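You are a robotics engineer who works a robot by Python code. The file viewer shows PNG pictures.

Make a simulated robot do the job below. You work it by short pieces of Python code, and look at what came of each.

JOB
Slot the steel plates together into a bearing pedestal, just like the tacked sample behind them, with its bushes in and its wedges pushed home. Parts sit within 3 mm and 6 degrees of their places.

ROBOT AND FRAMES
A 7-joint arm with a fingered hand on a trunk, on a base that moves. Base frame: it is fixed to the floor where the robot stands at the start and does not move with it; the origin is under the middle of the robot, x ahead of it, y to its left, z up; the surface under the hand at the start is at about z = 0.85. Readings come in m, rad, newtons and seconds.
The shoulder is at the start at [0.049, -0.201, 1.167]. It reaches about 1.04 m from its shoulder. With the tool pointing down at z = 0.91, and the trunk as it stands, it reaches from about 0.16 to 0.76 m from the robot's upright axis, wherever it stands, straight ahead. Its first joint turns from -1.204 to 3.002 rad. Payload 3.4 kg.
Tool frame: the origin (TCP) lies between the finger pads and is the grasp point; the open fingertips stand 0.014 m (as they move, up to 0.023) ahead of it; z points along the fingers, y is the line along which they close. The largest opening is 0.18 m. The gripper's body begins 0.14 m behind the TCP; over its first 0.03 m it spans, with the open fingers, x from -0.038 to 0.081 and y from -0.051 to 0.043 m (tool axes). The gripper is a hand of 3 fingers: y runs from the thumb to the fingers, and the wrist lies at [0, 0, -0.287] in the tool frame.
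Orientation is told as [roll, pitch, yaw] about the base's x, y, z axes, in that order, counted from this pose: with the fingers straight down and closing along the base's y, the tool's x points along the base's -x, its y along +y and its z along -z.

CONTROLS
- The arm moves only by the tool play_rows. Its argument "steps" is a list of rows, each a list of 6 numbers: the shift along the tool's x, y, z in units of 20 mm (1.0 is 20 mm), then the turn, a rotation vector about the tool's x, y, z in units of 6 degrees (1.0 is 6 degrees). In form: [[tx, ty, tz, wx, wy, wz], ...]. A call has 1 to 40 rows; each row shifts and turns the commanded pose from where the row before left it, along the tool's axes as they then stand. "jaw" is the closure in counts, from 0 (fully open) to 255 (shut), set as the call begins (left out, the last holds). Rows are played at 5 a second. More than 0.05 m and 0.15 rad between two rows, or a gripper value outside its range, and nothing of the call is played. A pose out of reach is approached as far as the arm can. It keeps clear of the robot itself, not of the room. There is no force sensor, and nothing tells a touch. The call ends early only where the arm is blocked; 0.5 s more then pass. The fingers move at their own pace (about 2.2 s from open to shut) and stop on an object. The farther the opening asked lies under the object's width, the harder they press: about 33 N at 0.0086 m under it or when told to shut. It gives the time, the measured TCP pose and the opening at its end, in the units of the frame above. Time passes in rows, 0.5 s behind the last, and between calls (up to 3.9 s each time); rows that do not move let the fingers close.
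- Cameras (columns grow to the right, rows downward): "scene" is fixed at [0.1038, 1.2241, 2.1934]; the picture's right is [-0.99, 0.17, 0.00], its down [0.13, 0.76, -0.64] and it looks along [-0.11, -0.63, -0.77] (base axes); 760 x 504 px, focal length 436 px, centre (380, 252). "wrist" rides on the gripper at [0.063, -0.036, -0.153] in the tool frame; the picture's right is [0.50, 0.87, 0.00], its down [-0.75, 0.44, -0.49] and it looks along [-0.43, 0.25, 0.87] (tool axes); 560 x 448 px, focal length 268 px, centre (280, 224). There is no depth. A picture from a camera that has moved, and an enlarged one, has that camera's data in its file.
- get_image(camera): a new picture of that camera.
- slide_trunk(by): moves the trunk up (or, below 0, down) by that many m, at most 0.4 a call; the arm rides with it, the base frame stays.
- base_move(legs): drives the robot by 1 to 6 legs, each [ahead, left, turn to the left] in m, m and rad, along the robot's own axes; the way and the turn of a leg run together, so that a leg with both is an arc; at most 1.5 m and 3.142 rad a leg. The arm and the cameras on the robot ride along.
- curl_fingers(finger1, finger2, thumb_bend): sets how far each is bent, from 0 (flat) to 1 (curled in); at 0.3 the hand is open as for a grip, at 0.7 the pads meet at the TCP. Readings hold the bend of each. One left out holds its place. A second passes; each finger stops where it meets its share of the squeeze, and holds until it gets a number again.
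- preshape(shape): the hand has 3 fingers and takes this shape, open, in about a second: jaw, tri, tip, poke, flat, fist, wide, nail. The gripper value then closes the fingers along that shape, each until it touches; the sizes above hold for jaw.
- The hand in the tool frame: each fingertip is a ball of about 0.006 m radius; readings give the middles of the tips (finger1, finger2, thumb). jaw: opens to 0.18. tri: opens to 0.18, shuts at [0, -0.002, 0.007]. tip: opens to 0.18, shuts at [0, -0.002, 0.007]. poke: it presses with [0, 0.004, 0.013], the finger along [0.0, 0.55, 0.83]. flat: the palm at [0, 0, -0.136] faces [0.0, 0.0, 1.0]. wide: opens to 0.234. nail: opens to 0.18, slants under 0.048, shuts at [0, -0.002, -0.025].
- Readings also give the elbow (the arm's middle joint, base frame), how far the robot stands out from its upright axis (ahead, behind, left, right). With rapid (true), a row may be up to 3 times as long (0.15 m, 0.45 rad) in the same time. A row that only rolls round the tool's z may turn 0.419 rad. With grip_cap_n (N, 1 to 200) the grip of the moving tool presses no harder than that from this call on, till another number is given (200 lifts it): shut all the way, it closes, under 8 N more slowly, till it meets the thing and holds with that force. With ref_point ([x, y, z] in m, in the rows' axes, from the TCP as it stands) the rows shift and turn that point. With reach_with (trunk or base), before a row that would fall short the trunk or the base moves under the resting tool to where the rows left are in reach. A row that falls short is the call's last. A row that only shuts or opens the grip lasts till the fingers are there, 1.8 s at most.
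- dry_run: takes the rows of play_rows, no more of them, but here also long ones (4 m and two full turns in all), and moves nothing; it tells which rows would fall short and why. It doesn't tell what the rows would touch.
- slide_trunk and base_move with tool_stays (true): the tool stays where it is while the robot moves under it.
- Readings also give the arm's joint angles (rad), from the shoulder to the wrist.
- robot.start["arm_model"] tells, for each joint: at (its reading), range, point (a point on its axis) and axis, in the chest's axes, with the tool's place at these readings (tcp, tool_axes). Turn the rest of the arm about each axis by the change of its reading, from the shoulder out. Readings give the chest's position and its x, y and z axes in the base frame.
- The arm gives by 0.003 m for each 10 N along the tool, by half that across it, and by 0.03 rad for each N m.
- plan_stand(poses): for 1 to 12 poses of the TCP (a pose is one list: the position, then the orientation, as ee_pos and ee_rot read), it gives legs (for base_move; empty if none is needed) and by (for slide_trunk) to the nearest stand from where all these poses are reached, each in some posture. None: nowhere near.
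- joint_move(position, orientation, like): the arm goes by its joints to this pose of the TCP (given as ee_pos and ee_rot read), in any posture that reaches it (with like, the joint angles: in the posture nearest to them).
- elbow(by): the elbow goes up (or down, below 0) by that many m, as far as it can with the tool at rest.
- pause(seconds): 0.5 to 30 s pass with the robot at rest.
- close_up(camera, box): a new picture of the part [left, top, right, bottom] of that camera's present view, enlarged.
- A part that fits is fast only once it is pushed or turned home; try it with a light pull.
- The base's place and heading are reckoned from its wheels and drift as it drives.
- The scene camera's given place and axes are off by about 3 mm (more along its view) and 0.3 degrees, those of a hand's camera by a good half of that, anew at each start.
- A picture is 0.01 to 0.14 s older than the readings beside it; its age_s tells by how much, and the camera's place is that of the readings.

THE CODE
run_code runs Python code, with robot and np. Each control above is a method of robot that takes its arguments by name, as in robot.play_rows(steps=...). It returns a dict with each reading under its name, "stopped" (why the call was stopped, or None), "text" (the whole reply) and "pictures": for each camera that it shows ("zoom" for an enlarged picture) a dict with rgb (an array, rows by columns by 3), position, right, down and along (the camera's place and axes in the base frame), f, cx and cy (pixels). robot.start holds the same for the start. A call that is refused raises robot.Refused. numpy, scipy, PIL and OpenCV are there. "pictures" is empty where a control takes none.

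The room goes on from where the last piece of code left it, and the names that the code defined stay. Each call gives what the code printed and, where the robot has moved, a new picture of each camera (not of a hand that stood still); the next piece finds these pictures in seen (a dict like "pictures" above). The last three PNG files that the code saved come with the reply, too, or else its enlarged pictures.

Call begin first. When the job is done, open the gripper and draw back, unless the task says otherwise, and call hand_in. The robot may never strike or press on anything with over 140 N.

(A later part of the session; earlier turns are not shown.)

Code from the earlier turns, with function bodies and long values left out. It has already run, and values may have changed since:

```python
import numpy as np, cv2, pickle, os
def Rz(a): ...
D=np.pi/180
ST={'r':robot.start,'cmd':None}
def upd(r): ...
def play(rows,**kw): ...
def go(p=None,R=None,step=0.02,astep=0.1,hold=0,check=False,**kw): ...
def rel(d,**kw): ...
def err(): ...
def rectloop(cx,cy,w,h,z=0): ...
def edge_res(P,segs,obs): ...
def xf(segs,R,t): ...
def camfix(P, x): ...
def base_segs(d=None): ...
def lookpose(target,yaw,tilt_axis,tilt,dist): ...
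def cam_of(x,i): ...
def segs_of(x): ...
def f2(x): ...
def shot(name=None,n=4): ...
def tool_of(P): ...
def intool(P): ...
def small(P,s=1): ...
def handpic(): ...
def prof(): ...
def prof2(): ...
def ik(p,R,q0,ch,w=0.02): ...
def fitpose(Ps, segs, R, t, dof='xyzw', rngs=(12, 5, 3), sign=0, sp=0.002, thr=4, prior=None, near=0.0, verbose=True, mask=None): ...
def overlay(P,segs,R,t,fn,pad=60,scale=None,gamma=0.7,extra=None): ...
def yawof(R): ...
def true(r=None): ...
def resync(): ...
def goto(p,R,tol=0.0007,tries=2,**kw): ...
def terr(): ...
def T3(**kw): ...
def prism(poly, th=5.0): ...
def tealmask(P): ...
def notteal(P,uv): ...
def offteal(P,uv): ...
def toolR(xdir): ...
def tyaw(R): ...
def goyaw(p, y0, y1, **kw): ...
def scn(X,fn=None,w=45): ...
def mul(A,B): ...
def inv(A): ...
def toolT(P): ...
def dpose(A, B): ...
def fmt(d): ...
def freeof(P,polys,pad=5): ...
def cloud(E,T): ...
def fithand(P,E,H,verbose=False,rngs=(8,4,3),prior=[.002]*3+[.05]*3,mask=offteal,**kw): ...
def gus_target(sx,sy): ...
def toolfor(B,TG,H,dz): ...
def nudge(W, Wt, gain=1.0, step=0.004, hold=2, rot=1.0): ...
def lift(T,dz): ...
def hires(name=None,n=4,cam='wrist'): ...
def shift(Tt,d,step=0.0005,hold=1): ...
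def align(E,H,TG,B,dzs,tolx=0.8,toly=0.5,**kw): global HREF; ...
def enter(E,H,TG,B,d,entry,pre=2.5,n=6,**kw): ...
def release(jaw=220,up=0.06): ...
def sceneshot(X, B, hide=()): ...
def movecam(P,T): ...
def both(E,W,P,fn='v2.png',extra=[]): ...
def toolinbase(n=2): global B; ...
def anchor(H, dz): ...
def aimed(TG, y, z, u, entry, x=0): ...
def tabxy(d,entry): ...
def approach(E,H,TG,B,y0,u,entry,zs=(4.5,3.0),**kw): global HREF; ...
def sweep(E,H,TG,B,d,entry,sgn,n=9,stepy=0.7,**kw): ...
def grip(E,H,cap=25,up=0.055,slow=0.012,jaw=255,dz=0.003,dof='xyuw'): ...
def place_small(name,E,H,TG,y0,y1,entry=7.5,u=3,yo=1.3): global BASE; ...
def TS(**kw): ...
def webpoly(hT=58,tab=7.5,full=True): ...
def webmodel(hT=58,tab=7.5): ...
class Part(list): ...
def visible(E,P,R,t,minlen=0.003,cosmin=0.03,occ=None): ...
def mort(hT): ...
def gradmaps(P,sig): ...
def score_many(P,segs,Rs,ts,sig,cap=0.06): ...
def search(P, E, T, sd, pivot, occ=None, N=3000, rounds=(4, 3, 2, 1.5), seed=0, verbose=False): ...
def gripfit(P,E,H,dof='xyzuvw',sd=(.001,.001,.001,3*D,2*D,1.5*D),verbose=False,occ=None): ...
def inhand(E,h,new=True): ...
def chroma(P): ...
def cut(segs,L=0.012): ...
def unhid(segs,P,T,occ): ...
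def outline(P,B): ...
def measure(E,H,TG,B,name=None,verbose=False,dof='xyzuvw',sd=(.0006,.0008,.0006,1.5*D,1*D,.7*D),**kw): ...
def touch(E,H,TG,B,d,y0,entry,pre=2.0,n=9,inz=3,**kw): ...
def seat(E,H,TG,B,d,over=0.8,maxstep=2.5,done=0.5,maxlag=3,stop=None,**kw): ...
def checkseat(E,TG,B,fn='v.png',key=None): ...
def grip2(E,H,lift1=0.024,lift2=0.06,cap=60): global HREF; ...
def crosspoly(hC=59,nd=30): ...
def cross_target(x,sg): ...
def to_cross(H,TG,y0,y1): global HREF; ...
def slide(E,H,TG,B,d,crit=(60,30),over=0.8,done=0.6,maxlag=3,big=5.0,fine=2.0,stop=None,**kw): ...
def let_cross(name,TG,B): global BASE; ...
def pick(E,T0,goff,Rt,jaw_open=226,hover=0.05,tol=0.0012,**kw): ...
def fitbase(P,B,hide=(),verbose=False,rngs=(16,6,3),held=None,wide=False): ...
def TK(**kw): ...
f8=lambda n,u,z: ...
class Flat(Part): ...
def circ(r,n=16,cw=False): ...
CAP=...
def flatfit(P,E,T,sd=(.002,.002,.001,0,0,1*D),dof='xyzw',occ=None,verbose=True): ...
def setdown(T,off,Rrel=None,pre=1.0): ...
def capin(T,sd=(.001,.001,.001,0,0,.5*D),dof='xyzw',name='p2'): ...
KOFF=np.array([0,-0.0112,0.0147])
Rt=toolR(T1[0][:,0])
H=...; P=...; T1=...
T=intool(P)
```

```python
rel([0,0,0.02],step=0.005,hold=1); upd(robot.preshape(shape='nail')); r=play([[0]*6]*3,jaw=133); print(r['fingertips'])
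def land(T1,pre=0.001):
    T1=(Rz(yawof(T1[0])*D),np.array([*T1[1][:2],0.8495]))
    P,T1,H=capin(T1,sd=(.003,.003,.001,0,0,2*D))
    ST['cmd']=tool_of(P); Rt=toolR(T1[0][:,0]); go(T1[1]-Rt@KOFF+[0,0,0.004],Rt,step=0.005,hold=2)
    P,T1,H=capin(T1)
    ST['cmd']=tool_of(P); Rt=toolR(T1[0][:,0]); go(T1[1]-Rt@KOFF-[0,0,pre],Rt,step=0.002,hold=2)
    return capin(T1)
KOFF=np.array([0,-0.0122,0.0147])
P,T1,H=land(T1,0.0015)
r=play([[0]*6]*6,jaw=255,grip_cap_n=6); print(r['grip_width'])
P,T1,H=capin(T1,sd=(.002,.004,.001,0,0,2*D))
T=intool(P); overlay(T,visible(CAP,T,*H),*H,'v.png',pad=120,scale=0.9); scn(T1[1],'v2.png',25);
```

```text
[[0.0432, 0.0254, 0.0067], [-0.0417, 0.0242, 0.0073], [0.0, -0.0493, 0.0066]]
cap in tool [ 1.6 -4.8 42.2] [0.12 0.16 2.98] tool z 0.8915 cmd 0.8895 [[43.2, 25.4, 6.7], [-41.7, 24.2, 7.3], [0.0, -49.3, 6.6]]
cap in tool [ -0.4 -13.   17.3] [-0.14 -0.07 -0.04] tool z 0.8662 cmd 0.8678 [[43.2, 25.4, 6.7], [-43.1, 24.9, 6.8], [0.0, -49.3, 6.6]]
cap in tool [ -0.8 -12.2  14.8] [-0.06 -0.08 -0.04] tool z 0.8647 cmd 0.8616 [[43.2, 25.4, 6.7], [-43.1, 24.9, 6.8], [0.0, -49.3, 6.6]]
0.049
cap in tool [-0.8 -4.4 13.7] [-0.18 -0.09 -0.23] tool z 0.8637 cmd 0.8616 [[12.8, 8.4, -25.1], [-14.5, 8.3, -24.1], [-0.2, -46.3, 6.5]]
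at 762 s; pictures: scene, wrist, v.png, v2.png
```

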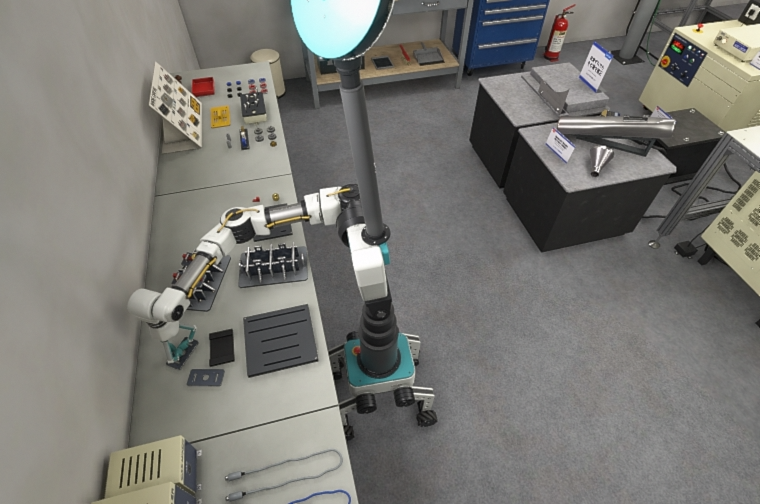

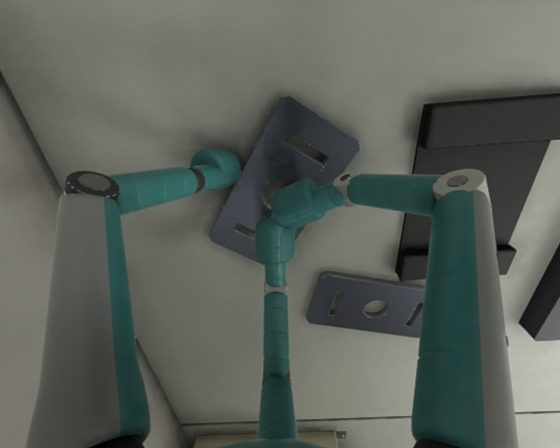

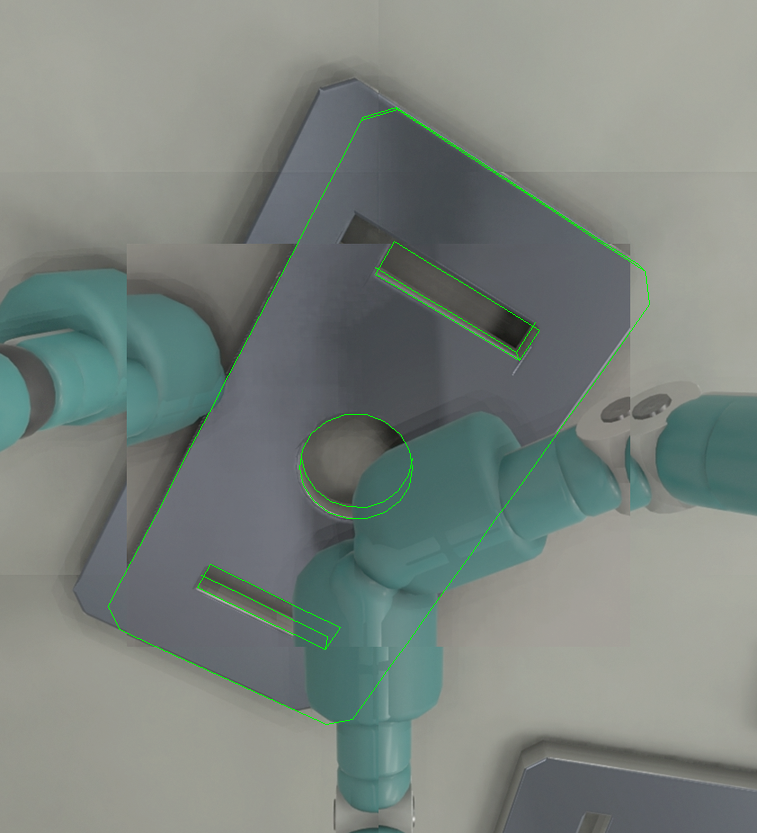

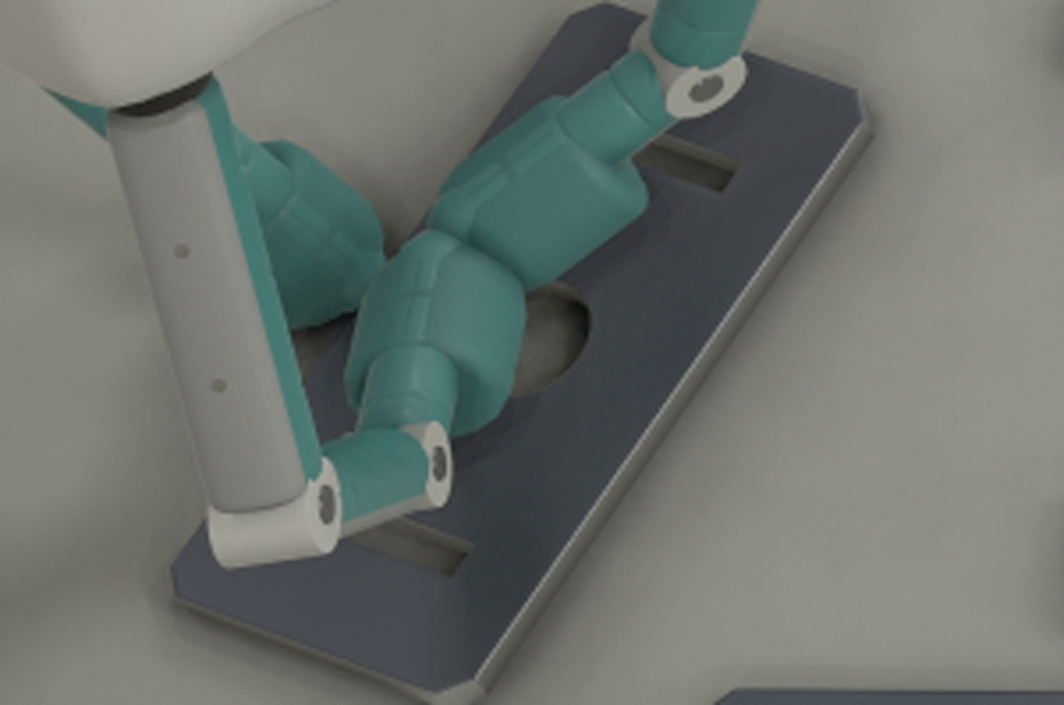

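```python
rel([0,0,0.025],step=0.006,hold=1,grip_cap_n=14); upd(robot.preshape(shape='jaw')); r=play([[0]*6]*3,jaw=140)
upd(robot.curl_fingers(finger1=0.52,finger2=0.52,thumb_bend=0.50)); print(ST['r']['fingertips'])
def land2(T1,zt=0.0150):
    T1=(Rz(yawof(T1[0])*D),np.array([*T1[1][:2],0.8495]))
    P,T1,H=capin(T1,sd=(.005,.005,.001,0,0,2*D))
    ST['cmd']=tool_of(P); Rt=toolR(T1[0][:,0]); go(T1[1]-Rt@KOFF+[0,0,0.005],Rt,step=0.005,hold=2)
    for i in range(6):
        P,T1,H=capin(T1); e=H[1]-KOFF
        if H[1][2]<zt+0.0003: break
        rel(toolT(P)[0]@np.array([e[0]*.5*(abs(e[0])>.001),e[1]*.6*(abs(e[1])>.0007),max(min(e[2]*.8,0.003),0.0006)]),step=0.001,hold=2)
    return P,T1,H
KOFF=np.array([0,-0.0122,0.0147])
P,T1,H=land2(T1)
upd(robot.curl_fingers(thumb_bend=0.56)); print(ST['r']['bend']); P,T1,H=capin(T1,sd=(.001,.003,.0005,0,0,.5*D),dof='xyw')
rel([0,0,0.006],step=0.002,hold=1); P,T1,H=capin(T1,sd=(.002,.004,.003,2*D,1*D,1*D),dof='xyzuvw'); print('cap z',T1[1][2])
T=intool(P); overlay(T,visible(CAP,T,*H),*H,'v.png',pad=120,scale=0.9); scn(T1[1],'v2.png',25);
```

```text
[[0.0398, 0.022, 0.0078], [-0.0402, 0.0229, 0.0071], [-0.0001, -0.0516, 0.0068]]
cap in tool [ 0.5  2.3 38.5] [-0.03 -0.05  0.3 ] tool z 0.8874 cmd 0.8866 [[39.8, 22.0, 7.8], [-40.2, 22.9, 7.1], [-0.1, -51.6, 6.8]]
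cap in tool [ -0.1 -12.6  19.8] [-0.11 -0.06 -0.09] tool z 0.8696 cmd 0.8675 [[39.8, 22.0, 7.8], [-40.2, 22.9, 7.1], [-0.1, -51.6, 6.8]]
cap in tool [ -0.4 -13.1  15.7] [-0.03 -0.03 -0.25] tool z 0.8644 cmd 0.8645 [[39.8, 22.0, 7.8], [-40.2, 22.9, 7.1], [-0.1, -51.6, 6.8]]
cap in tool [ -0.8 -12.5  14.2] [-0.07  0.01 -0.31] tool z 0.8655 cmd 0.8637 [[39.8, 22.0, 7.8], [-40.2, 22.9, 7.1], [-0.1, -51.6, 6.8]]
[0.52, 0.52, 0.56]
cap in tool [-0.3 -8.  18.5] [-0.16 -0.09 -0.1 ] tool z 0.8675 cmd 0.8637 [[41.3, 22.8, 7.0], [-41.3, 21.4, 6.4], [0.5, -34.0, 5.6]]
cap in tool [-0.4 -8.8 20. ] [-0.24  2.33 -0.24] tool z 0.8691 cmd 0.8697 [[42.2, 21.8, 7.1], [-40.8, 22.0, 5.3], [-0.3, -34.6, 6.4]]
cap z 0.8489047179087054
at 776 s; pictures: scene, wrist, v.png, v2.png
```

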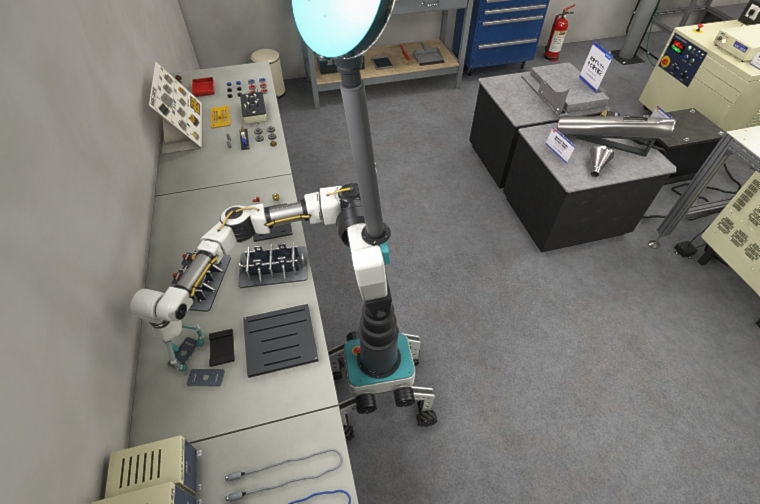

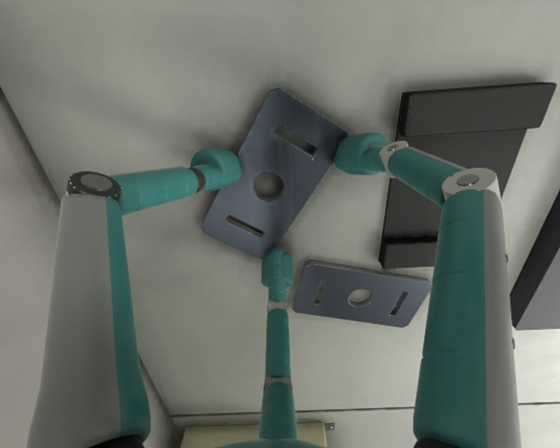

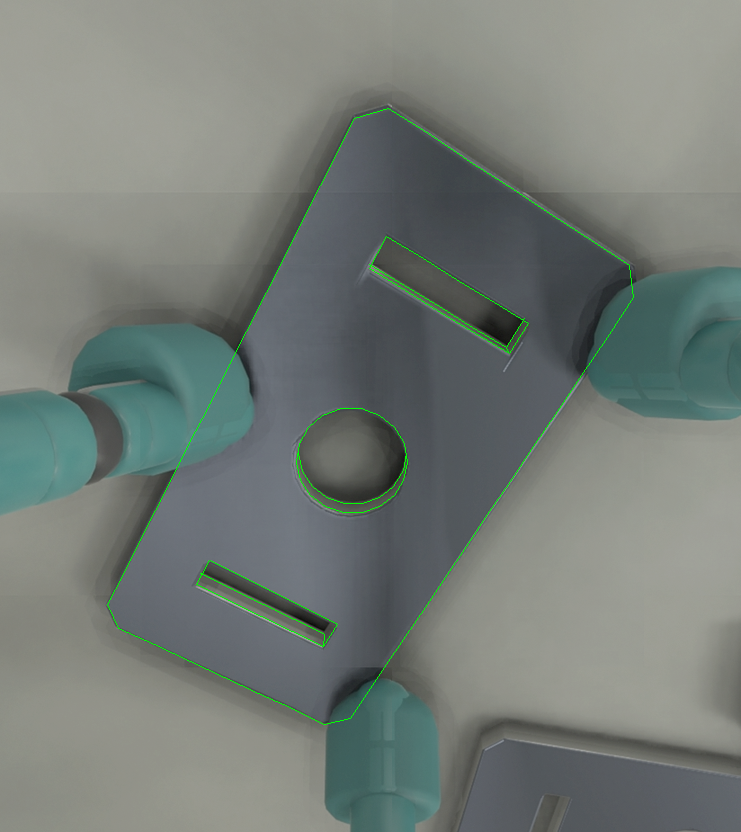

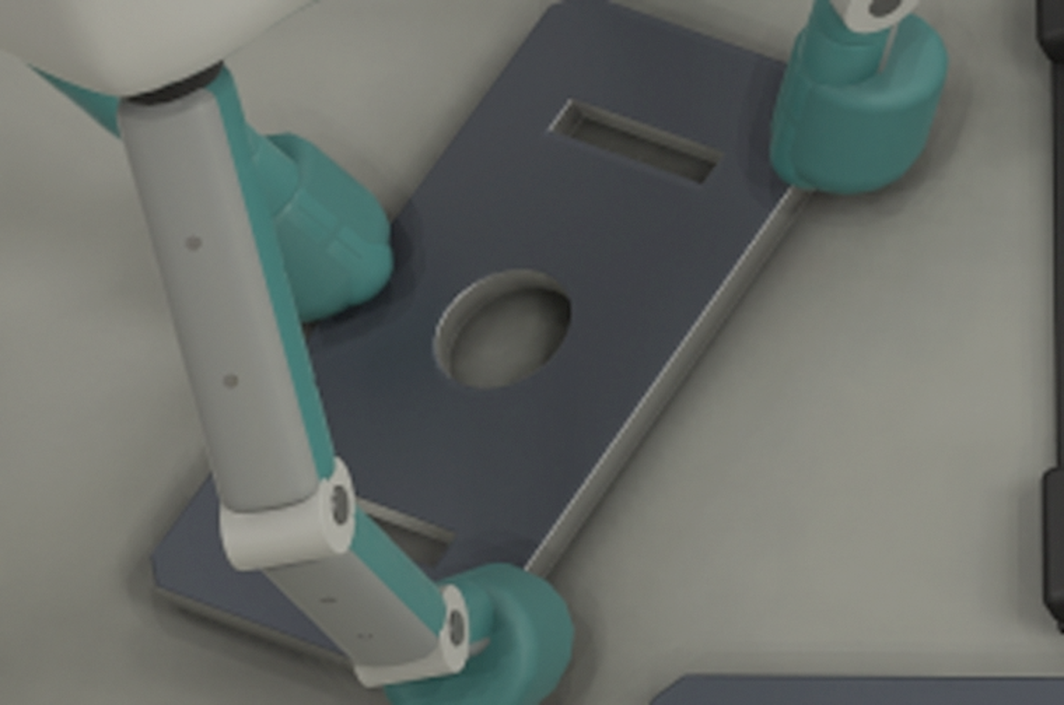

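```python
rel([0,0,0.03])
r=robot.preshape(shape='jaw'); upd(r)
print(r['text'])
import glob,os
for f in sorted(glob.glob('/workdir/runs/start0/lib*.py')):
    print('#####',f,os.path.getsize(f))
```

```text
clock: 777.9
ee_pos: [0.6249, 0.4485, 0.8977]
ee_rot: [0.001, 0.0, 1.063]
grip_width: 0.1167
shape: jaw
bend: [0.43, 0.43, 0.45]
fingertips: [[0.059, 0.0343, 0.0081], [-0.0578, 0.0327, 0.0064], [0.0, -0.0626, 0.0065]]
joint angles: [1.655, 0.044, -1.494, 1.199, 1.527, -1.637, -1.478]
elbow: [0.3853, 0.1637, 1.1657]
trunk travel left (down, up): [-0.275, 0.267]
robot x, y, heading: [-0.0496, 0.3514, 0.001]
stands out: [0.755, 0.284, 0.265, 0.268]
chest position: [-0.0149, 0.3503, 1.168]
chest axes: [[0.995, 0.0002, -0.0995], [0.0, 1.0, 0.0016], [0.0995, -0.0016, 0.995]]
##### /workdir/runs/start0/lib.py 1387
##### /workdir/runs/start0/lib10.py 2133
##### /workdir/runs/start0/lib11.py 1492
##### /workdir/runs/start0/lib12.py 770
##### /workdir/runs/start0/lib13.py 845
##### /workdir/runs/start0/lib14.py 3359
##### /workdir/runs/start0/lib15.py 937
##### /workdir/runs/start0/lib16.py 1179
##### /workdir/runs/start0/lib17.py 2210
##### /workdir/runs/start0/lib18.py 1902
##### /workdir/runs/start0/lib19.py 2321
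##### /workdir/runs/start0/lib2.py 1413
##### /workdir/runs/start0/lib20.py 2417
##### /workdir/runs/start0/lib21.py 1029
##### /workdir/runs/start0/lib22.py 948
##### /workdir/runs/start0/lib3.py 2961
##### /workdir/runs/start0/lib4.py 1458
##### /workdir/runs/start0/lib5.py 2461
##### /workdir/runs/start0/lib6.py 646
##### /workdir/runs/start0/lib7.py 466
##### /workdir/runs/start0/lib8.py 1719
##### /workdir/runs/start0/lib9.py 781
at 778 s; pictures: scene, wrist
```

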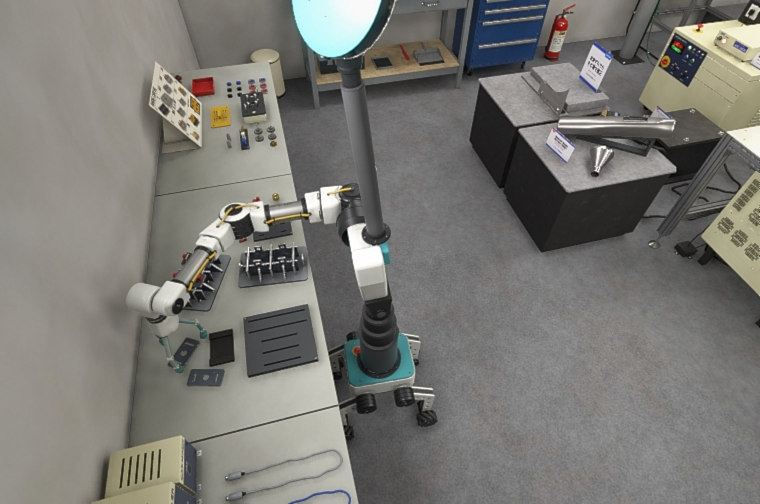

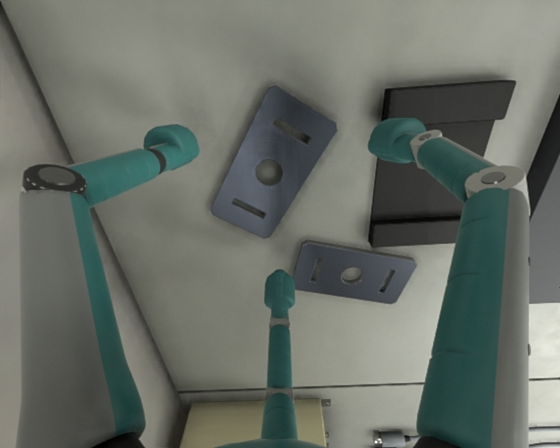

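```python
import re
fs=sorted(glob.glob('/workdir/runs/start0/lib*.py'),key=lambda f:int((re.findall(r'lib(\d*)\.py',f)[0]) or 1))
for f in fs[:11]:
    print('#####',os.path.basename(f)); print(open(f).read())
```

```text
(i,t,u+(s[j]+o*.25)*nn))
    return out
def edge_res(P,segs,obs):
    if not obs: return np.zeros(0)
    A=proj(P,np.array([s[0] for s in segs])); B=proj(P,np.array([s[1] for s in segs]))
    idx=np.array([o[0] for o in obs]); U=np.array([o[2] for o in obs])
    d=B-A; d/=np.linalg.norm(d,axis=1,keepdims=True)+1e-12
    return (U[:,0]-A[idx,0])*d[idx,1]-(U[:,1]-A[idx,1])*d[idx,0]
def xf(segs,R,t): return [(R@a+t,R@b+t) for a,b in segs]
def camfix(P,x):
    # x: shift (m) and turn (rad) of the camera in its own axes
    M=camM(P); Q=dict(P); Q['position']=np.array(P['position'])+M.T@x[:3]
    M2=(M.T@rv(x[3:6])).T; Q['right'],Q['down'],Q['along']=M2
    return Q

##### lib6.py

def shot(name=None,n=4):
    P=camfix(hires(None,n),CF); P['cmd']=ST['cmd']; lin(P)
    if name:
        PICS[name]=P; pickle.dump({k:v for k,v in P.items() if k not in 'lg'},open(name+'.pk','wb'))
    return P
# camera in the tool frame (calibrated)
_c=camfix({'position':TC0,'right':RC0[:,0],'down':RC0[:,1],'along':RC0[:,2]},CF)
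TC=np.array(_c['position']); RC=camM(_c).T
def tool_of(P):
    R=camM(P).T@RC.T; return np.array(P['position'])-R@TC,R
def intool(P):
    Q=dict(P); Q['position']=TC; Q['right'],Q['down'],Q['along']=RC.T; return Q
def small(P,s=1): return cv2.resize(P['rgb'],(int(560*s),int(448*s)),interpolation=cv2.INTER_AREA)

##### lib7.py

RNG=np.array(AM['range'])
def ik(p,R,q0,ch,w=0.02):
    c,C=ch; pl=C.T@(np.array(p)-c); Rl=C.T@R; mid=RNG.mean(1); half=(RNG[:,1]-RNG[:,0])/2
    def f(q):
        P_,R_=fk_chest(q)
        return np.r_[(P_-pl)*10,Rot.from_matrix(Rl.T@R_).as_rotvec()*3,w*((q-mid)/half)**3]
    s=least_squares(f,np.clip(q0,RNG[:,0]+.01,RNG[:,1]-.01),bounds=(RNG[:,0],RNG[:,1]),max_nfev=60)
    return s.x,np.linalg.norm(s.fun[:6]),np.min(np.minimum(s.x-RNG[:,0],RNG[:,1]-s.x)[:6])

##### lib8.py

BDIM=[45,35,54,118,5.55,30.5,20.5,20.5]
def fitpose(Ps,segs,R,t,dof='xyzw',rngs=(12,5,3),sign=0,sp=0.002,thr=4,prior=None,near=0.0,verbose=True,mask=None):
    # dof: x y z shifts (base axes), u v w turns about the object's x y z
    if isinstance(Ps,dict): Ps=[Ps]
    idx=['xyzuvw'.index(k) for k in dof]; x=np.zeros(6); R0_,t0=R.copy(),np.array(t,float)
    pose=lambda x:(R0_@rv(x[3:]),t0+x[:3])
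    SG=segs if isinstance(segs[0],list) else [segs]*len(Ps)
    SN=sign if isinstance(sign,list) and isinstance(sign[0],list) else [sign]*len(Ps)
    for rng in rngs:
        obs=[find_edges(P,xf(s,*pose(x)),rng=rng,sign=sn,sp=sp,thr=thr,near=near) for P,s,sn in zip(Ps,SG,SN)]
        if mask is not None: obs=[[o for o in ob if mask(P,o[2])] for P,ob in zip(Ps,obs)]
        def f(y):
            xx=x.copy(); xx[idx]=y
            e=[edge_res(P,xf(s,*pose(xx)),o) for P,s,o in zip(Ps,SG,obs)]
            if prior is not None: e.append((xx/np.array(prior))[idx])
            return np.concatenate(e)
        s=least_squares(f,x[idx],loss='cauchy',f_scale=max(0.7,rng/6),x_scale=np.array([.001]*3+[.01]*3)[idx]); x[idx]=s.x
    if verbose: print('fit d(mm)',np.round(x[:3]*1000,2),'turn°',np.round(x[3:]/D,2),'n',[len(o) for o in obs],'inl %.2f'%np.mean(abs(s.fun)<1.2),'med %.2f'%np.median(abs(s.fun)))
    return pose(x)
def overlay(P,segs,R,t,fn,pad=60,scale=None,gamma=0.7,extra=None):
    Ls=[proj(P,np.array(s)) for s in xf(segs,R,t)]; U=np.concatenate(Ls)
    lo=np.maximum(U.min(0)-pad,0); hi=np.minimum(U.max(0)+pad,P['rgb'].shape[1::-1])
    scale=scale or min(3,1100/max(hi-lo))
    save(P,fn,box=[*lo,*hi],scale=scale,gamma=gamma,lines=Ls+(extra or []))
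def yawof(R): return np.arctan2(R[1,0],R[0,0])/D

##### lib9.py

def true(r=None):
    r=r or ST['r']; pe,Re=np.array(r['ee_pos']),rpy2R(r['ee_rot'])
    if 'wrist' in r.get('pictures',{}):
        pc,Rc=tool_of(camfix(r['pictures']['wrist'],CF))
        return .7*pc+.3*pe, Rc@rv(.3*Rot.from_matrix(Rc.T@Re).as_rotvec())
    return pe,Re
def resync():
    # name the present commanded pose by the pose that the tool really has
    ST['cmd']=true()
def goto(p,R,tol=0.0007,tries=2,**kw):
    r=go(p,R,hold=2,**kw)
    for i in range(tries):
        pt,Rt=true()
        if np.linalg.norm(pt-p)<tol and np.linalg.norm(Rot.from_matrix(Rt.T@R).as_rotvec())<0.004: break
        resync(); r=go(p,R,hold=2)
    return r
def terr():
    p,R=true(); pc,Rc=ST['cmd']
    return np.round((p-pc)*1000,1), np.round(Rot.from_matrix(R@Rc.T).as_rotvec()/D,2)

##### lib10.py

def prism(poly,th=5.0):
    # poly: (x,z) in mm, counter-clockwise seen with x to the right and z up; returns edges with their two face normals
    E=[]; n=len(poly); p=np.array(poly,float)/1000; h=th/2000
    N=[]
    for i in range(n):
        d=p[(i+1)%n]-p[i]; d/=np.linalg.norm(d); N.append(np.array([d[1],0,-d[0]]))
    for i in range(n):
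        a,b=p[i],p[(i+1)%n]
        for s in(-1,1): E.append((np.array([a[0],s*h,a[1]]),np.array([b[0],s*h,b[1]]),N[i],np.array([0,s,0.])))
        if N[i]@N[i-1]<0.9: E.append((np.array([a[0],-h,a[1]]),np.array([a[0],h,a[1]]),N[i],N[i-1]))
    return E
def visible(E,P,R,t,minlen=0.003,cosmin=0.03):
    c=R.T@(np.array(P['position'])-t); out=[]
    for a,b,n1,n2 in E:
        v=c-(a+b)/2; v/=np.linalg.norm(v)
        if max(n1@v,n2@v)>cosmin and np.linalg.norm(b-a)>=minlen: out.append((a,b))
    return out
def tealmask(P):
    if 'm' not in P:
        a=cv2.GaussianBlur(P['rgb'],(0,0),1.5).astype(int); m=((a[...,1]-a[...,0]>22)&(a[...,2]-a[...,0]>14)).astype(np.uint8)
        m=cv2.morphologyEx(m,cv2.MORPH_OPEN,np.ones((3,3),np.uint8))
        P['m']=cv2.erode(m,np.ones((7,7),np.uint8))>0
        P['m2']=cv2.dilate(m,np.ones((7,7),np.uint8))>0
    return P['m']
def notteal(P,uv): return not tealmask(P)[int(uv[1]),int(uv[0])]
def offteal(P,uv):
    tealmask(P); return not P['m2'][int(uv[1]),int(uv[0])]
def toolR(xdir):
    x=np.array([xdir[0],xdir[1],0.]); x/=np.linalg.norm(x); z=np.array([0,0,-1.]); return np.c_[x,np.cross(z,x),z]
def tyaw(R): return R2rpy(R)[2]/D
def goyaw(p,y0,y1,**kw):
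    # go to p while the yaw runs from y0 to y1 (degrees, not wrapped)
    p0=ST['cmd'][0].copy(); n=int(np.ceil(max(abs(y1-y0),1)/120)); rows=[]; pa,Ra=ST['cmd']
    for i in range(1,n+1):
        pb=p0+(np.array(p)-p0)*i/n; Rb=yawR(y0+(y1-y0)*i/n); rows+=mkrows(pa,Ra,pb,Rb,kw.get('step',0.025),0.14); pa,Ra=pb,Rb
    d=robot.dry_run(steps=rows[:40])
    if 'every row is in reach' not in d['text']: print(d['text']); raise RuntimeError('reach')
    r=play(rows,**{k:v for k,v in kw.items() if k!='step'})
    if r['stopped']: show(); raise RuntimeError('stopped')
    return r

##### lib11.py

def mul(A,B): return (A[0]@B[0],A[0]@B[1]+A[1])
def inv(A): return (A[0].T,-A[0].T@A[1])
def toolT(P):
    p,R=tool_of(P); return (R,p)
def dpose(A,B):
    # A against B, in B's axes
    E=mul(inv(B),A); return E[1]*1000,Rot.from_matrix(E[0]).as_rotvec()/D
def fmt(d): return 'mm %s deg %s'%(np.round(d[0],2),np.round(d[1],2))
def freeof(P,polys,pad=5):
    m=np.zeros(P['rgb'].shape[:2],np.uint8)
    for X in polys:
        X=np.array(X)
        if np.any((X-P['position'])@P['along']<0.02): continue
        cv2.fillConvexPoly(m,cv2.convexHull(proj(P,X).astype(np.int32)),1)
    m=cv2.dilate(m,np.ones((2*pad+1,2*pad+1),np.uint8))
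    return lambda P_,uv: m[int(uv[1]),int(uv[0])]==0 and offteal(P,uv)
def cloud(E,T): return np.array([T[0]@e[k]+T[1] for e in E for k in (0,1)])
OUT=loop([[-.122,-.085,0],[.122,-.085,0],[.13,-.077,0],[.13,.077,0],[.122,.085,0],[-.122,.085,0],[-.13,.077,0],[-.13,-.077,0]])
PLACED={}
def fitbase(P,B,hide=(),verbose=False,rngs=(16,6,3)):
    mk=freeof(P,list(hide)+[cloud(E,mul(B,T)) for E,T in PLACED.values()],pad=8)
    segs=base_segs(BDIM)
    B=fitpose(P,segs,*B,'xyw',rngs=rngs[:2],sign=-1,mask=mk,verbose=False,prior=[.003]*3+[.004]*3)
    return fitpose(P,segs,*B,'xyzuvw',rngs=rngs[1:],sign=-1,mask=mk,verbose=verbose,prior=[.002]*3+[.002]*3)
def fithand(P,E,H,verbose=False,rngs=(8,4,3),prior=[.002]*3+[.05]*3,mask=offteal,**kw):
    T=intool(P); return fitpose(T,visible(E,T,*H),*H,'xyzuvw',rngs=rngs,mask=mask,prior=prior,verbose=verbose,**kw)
at 778 s; pictures: none, as the robot has not moved
```

```python
for f in fs[11:]:
    print('#####',os.path.basename(f)); print(open(f).read())
```

```text
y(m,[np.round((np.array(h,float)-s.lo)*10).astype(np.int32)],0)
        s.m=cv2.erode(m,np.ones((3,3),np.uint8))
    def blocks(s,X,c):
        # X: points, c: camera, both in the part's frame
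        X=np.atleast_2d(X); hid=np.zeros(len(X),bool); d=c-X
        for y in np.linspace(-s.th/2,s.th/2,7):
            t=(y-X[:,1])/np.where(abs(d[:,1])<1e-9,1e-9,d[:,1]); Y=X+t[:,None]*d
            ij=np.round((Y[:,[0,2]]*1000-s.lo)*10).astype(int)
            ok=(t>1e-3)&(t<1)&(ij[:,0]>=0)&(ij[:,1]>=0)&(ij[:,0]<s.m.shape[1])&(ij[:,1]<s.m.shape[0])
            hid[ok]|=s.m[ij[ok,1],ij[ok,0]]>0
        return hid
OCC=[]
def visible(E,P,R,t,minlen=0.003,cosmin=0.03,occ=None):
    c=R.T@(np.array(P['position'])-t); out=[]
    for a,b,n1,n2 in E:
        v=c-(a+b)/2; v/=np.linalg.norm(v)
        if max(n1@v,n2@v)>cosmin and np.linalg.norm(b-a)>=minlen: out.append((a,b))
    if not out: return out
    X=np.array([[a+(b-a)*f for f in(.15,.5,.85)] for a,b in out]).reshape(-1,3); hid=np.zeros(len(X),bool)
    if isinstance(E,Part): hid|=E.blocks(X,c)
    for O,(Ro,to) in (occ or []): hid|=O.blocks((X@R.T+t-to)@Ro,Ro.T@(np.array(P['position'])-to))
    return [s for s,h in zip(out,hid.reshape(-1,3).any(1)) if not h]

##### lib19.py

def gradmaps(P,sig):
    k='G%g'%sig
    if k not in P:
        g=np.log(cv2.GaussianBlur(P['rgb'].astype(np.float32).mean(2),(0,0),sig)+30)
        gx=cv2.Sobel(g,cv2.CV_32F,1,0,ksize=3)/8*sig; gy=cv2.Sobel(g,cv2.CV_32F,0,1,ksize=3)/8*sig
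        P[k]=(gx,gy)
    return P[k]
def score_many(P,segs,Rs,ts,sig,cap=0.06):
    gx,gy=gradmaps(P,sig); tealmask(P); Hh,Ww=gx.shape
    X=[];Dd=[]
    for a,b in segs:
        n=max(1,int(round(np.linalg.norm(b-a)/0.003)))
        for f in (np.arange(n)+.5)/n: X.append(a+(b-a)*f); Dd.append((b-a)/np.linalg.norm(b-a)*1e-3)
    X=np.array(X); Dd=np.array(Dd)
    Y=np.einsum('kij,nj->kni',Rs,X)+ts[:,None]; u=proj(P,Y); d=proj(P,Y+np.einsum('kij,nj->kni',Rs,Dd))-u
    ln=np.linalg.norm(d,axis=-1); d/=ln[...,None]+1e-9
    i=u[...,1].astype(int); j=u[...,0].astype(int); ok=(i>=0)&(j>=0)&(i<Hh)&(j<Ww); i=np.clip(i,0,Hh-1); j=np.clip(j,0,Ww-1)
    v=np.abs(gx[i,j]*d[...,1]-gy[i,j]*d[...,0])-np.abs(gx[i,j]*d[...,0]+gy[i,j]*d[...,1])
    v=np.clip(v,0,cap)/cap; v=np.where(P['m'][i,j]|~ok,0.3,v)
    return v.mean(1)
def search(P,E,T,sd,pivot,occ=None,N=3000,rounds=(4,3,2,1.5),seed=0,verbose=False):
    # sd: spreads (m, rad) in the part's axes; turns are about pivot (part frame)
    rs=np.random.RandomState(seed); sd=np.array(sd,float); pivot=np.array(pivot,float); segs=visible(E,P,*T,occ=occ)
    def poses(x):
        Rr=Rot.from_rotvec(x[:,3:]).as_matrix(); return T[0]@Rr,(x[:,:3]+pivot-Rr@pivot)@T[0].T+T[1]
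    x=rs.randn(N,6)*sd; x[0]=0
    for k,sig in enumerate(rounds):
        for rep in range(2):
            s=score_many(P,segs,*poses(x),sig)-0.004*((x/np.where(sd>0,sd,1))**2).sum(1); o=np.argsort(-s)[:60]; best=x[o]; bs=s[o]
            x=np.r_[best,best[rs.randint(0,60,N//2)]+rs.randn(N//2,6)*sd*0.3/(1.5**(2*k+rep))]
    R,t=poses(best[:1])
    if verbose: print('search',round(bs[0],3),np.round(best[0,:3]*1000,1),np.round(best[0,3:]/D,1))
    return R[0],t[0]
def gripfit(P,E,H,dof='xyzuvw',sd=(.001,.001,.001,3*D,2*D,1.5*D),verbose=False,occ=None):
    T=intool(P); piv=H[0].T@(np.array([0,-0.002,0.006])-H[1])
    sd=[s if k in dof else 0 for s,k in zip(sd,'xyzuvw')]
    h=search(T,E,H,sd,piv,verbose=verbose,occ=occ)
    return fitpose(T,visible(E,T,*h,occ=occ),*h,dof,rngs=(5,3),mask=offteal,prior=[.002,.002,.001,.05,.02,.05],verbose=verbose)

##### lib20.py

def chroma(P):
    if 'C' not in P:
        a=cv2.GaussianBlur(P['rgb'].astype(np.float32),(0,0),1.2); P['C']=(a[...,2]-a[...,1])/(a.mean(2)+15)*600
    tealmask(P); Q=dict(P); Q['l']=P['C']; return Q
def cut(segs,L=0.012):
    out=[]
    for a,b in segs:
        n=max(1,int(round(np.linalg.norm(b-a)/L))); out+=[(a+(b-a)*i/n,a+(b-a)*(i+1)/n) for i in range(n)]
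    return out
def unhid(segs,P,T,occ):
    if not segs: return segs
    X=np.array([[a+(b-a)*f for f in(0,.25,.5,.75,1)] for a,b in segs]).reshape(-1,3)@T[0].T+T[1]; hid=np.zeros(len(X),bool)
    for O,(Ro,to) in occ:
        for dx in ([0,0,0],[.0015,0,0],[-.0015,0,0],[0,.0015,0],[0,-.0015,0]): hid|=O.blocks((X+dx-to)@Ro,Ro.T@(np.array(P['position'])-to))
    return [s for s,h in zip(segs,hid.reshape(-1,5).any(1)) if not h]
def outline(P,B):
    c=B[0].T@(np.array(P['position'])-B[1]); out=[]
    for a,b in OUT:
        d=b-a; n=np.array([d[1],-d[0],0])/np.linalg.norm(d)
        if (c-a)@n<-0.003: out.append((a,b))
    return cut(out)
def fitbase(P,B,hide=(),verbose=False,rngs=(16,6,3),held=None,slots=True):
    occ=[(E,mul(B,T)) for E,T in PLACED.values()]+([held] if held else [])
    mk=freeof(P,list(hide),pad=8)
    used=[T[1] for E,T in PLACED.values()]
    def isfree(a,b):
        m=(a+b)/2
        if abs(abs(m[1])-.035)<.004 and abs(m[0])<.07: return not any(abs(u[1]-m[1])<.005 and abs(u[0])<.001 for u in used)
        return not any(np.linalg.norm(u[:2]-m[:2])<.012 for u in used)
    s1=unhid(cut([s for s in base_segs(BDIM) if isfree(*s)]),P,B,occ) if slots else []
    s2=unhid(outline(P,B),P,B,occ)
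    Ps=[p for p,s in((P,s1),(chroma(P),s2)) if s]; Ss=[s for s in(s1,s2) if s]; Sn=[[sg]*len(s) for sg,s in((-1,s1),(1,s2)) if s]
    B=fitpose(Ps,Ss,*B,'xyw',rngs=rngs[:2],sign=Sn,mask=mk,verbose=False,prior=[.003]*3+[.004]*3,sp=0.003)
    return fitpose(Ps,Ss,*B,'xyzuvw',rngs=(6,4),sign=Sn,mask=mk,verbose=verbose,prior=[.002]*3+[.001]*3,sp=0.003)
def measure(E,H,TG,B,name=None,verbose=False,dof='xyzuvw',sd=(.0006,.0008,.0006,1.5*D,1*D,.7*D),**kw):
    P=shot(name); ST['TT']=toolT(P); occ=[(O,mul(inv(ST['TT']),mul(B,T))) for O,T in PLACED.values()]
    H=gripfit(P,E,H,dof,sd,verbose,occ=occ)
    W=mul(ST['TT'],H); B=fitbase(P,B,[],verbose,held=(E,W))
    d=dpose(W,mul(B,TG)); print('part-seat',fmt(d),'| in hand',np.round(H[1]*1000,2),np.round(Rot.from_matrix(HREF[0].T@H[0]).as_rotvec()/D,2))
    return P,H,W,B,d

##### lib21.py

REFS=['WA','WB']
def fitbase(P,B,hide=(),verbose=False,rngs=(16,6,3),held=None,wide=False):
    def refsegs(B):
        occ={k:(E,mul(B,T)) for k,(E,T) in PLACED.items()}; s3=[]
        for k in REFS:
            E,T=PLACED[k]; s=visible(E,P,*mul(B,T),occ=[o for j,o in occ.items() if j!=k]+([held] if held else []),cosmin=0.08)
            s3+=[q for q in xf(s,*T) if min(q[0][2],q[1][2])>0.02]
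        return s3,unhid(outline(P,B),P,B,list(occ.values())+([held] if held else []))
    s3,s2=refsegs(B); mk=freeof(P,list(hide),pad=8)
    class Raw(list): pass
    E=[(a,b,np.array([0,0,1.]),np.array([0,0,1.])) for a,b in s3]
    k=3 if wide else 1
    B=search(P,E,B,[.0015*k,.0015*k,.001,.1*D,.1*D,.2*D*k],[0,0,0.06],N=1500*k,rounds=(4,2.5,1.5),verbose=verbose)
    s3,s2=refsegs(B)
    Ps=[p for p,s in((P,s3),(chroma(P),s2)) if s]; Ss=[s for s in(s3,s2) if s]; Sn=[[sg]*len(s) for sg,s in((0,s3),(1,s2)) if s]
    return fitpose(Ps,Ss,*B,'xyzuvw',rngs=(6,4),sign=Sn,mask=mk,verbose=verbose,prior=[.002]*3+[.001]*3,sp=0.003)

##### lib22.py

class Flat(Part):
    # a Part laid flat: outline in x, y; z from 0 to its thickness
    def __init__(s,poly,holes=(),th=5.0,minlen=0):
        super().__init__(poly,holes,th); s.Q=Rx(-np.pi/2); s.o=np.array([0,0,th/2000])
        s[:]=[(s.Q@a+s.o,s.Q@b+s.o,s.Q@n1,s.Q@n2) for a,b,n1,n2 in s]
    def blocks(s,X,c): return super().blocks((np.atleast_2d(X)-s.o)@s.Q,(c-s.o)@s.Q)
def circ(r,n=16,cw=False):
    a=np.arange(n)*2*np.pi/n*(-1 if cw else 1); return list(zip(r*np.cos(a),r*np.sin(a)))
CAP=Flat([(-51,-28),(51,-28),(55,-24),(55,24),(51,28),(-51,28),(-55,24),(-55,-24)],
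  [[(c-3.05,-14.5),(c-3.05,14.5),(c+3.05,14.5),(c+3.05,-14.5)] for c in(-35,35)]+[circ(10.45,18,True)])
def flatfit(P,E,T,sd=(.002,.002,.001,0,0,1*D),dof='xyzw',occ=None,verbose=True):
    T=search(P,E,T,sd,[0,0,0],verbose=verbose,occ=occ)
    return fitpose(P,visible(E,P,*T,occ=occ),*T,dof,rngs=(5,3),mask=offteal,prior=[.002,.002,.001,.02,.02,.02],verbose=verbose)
at 778 s; pictures: none, as the robot has not moved
```

```python
for f in fs[:4]:
    print('#####',os.path.basename(f)); print(open(f).read())
```

```text
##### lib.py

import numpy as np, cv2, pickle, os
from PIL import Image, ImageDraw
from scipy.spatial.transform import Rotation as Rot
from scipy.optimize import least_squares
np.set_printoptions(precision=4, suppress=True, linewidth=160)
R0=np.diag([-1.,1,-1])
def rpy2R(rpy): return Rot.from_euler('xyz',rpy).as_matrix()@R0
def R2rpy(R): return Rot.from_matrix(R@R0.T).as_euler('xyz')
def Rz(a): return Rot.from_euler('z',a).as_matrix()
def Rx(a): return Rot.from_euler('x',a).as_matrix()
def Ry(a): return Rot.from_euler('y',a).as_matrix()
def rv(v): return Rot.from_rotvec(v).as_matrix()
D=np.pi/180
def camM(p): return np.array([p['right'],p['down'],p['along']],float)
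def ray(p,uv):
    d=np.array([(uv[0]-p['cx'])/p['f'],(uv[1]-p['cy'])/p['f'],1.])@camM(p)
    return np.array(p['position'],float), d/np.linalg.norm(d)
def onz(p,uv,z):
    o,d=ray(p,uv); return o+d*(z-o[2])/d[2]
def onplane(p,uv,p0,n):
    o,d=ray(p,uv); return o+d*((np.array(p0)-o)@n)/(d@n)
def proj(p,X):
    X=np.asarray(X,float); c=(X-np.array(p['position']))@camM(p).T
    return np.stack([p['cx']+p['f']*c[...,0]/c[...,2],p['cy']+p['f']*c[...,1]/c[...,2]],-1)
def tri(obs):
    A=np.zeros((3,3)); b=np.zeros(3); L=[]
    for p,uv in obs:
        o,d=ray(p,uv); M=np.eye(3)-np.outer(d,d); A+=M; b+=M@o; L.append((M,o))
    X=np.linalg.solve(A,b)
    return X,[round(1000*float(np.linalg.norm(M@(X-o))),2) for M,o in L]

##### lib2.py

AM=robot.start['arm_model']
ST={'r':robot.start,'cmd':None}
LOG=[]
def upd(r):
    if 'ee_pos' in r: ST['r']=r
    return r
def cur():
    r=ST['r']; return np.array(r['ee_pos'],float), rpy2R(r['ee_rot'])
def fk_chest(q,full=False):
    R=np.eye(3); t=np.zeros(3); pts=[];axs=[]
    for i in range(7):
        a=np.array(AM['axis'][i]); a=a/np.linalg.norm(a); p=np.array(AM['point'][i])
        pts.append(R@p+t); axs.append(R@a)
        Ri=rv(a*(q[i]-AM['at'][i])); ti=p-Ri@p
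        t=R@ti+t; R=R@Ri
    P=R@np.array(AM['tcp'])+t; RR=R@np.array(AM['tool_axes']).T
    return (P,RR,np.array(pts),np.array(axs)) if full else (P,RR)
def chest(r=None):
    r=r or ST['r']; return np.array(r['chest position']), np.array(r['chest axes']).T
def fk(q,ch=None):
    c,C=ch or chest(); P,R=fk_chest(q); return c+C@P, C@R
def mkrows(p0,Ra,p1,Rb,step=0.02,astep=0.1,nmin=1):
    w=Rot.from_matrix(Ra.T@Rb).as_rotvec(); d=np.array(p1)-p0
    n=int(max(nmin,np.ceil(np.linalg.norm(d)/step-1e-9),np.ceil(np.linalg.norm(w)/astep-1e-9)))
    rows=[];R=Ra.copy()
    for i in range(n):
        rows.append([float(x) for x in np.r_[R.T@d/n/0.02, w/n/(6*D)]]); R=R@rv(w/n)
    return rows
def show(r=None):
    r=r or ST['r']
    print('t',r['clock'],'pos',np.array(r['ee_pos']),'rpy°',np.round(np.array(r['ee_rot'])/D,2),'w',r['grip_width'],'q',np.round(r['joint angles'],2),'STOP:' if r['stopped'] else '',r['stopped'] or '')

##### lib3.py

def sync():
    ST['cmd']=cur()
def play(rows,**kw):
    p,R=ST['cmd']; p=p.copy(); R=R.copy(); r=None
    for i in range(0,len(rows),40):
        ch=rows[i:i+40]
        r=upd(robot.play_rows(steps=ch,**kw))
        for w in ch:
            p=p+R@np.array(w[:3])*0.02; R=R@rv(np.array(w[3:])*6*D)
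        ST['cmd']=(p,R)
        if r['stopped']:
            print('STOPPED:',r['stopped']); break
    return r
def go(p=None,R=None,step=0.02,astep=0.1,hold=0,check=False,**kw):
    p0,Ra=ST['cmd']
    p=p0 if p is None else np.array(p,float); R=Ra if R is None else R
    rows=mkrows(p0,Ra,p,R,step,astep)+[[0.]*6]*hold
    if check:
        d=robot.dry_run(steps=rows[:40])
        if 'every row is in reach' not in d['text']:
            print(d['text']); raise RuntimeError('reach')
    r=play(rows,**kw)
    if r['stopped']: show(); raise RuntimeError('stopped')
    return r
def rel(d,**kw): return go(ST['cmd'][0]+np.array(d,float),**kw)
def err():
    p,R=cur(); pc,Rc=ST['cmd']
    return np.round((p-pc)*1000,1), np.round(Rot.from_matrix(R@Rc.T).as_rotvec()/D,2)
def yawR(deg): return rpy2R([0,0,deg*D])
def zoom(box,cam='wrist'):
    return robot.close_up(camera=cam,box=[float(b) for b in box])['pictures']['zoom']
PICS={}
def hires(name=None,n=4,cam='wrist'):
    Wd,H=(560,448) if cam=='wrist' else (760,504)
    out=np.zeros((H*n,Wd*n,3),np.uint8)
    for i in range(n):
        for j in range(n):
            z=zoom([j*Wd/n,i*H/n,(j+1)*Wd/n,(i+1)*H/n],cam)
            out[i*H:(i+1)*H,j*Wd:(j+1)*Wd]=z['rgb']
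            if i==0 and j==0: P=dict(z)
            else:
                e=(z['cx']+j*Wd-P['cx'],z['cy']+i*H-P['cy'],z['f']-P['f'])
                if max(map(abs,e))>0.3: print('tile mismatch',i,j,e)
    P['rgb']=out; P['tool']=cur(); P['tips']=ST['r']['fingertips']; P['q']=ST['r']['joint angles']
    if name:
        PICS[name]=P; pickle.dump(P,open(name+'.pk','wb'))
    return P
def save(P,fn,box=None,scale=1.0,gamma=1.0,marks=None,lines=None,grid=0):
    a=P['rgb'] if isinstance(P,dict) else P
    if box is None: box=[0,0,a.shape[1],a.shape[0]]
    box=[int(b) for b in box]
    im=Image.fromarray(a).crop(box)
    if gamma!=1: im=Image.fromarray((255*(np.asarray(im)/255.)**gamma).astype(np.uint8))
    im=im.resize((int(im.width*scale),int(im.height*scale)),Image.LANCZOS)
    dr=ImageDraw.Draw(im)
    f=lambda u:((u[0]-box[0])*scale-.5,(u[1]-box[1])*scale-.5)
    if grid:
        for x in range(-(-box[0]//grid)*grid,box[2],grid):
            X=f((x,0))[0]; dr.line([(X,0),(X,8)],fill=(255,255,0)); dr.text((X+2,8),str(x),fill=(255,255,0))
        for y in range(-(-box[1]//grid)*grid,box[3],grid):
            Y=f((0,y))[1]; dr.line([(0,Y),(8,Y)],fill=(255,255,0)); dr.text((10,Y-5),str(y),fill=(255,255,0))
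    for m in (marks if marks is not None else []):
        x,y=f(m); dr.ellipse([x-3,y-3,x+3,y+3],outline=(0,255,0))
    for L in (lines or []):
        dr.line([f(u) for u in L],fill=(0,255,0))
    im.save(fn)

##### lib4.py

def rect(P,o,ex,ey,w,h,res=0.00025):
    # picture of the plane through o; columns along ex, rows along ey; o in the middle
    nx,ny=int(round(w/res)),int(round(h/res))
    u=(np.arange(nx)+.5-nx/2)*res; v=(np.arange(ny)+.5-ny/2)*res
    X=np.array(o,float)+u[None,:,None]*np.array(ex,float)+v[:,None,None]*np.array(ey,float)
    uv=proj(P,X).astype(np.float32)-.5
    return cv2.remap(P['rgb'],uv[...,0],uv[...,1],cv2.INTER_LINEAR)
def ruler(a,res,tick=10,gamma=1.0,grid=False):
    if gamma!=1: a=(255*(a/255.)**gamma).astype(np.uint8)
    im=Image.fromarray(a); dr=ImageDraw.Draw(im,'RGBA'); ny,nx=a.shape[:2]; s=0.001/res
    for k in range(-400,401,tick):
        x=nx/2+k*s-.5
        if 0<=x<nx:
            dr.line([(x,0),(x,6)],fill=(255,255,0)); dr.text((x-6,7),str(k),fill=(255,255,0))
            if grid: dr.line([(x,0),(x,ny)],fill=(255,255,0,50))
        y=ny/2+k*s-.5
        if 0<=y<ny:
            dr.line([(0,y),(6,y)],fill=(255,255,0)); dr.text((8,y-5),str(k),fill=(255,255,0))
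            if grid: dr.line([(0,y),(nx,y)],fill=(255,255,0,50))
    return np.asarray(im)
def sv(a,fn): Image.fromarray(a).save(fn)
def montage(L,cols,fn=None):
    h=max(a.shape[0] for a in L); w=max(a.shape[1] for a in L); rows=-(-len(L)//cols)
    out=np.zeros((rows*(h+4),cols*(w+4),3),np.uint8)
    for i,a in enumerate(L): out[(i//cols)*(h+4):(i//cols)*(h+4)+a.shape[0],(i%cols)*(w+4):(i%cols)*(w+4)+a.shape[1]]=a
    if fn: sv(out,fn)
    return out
at 778 s; pictures: none, as the robot has not moved
```

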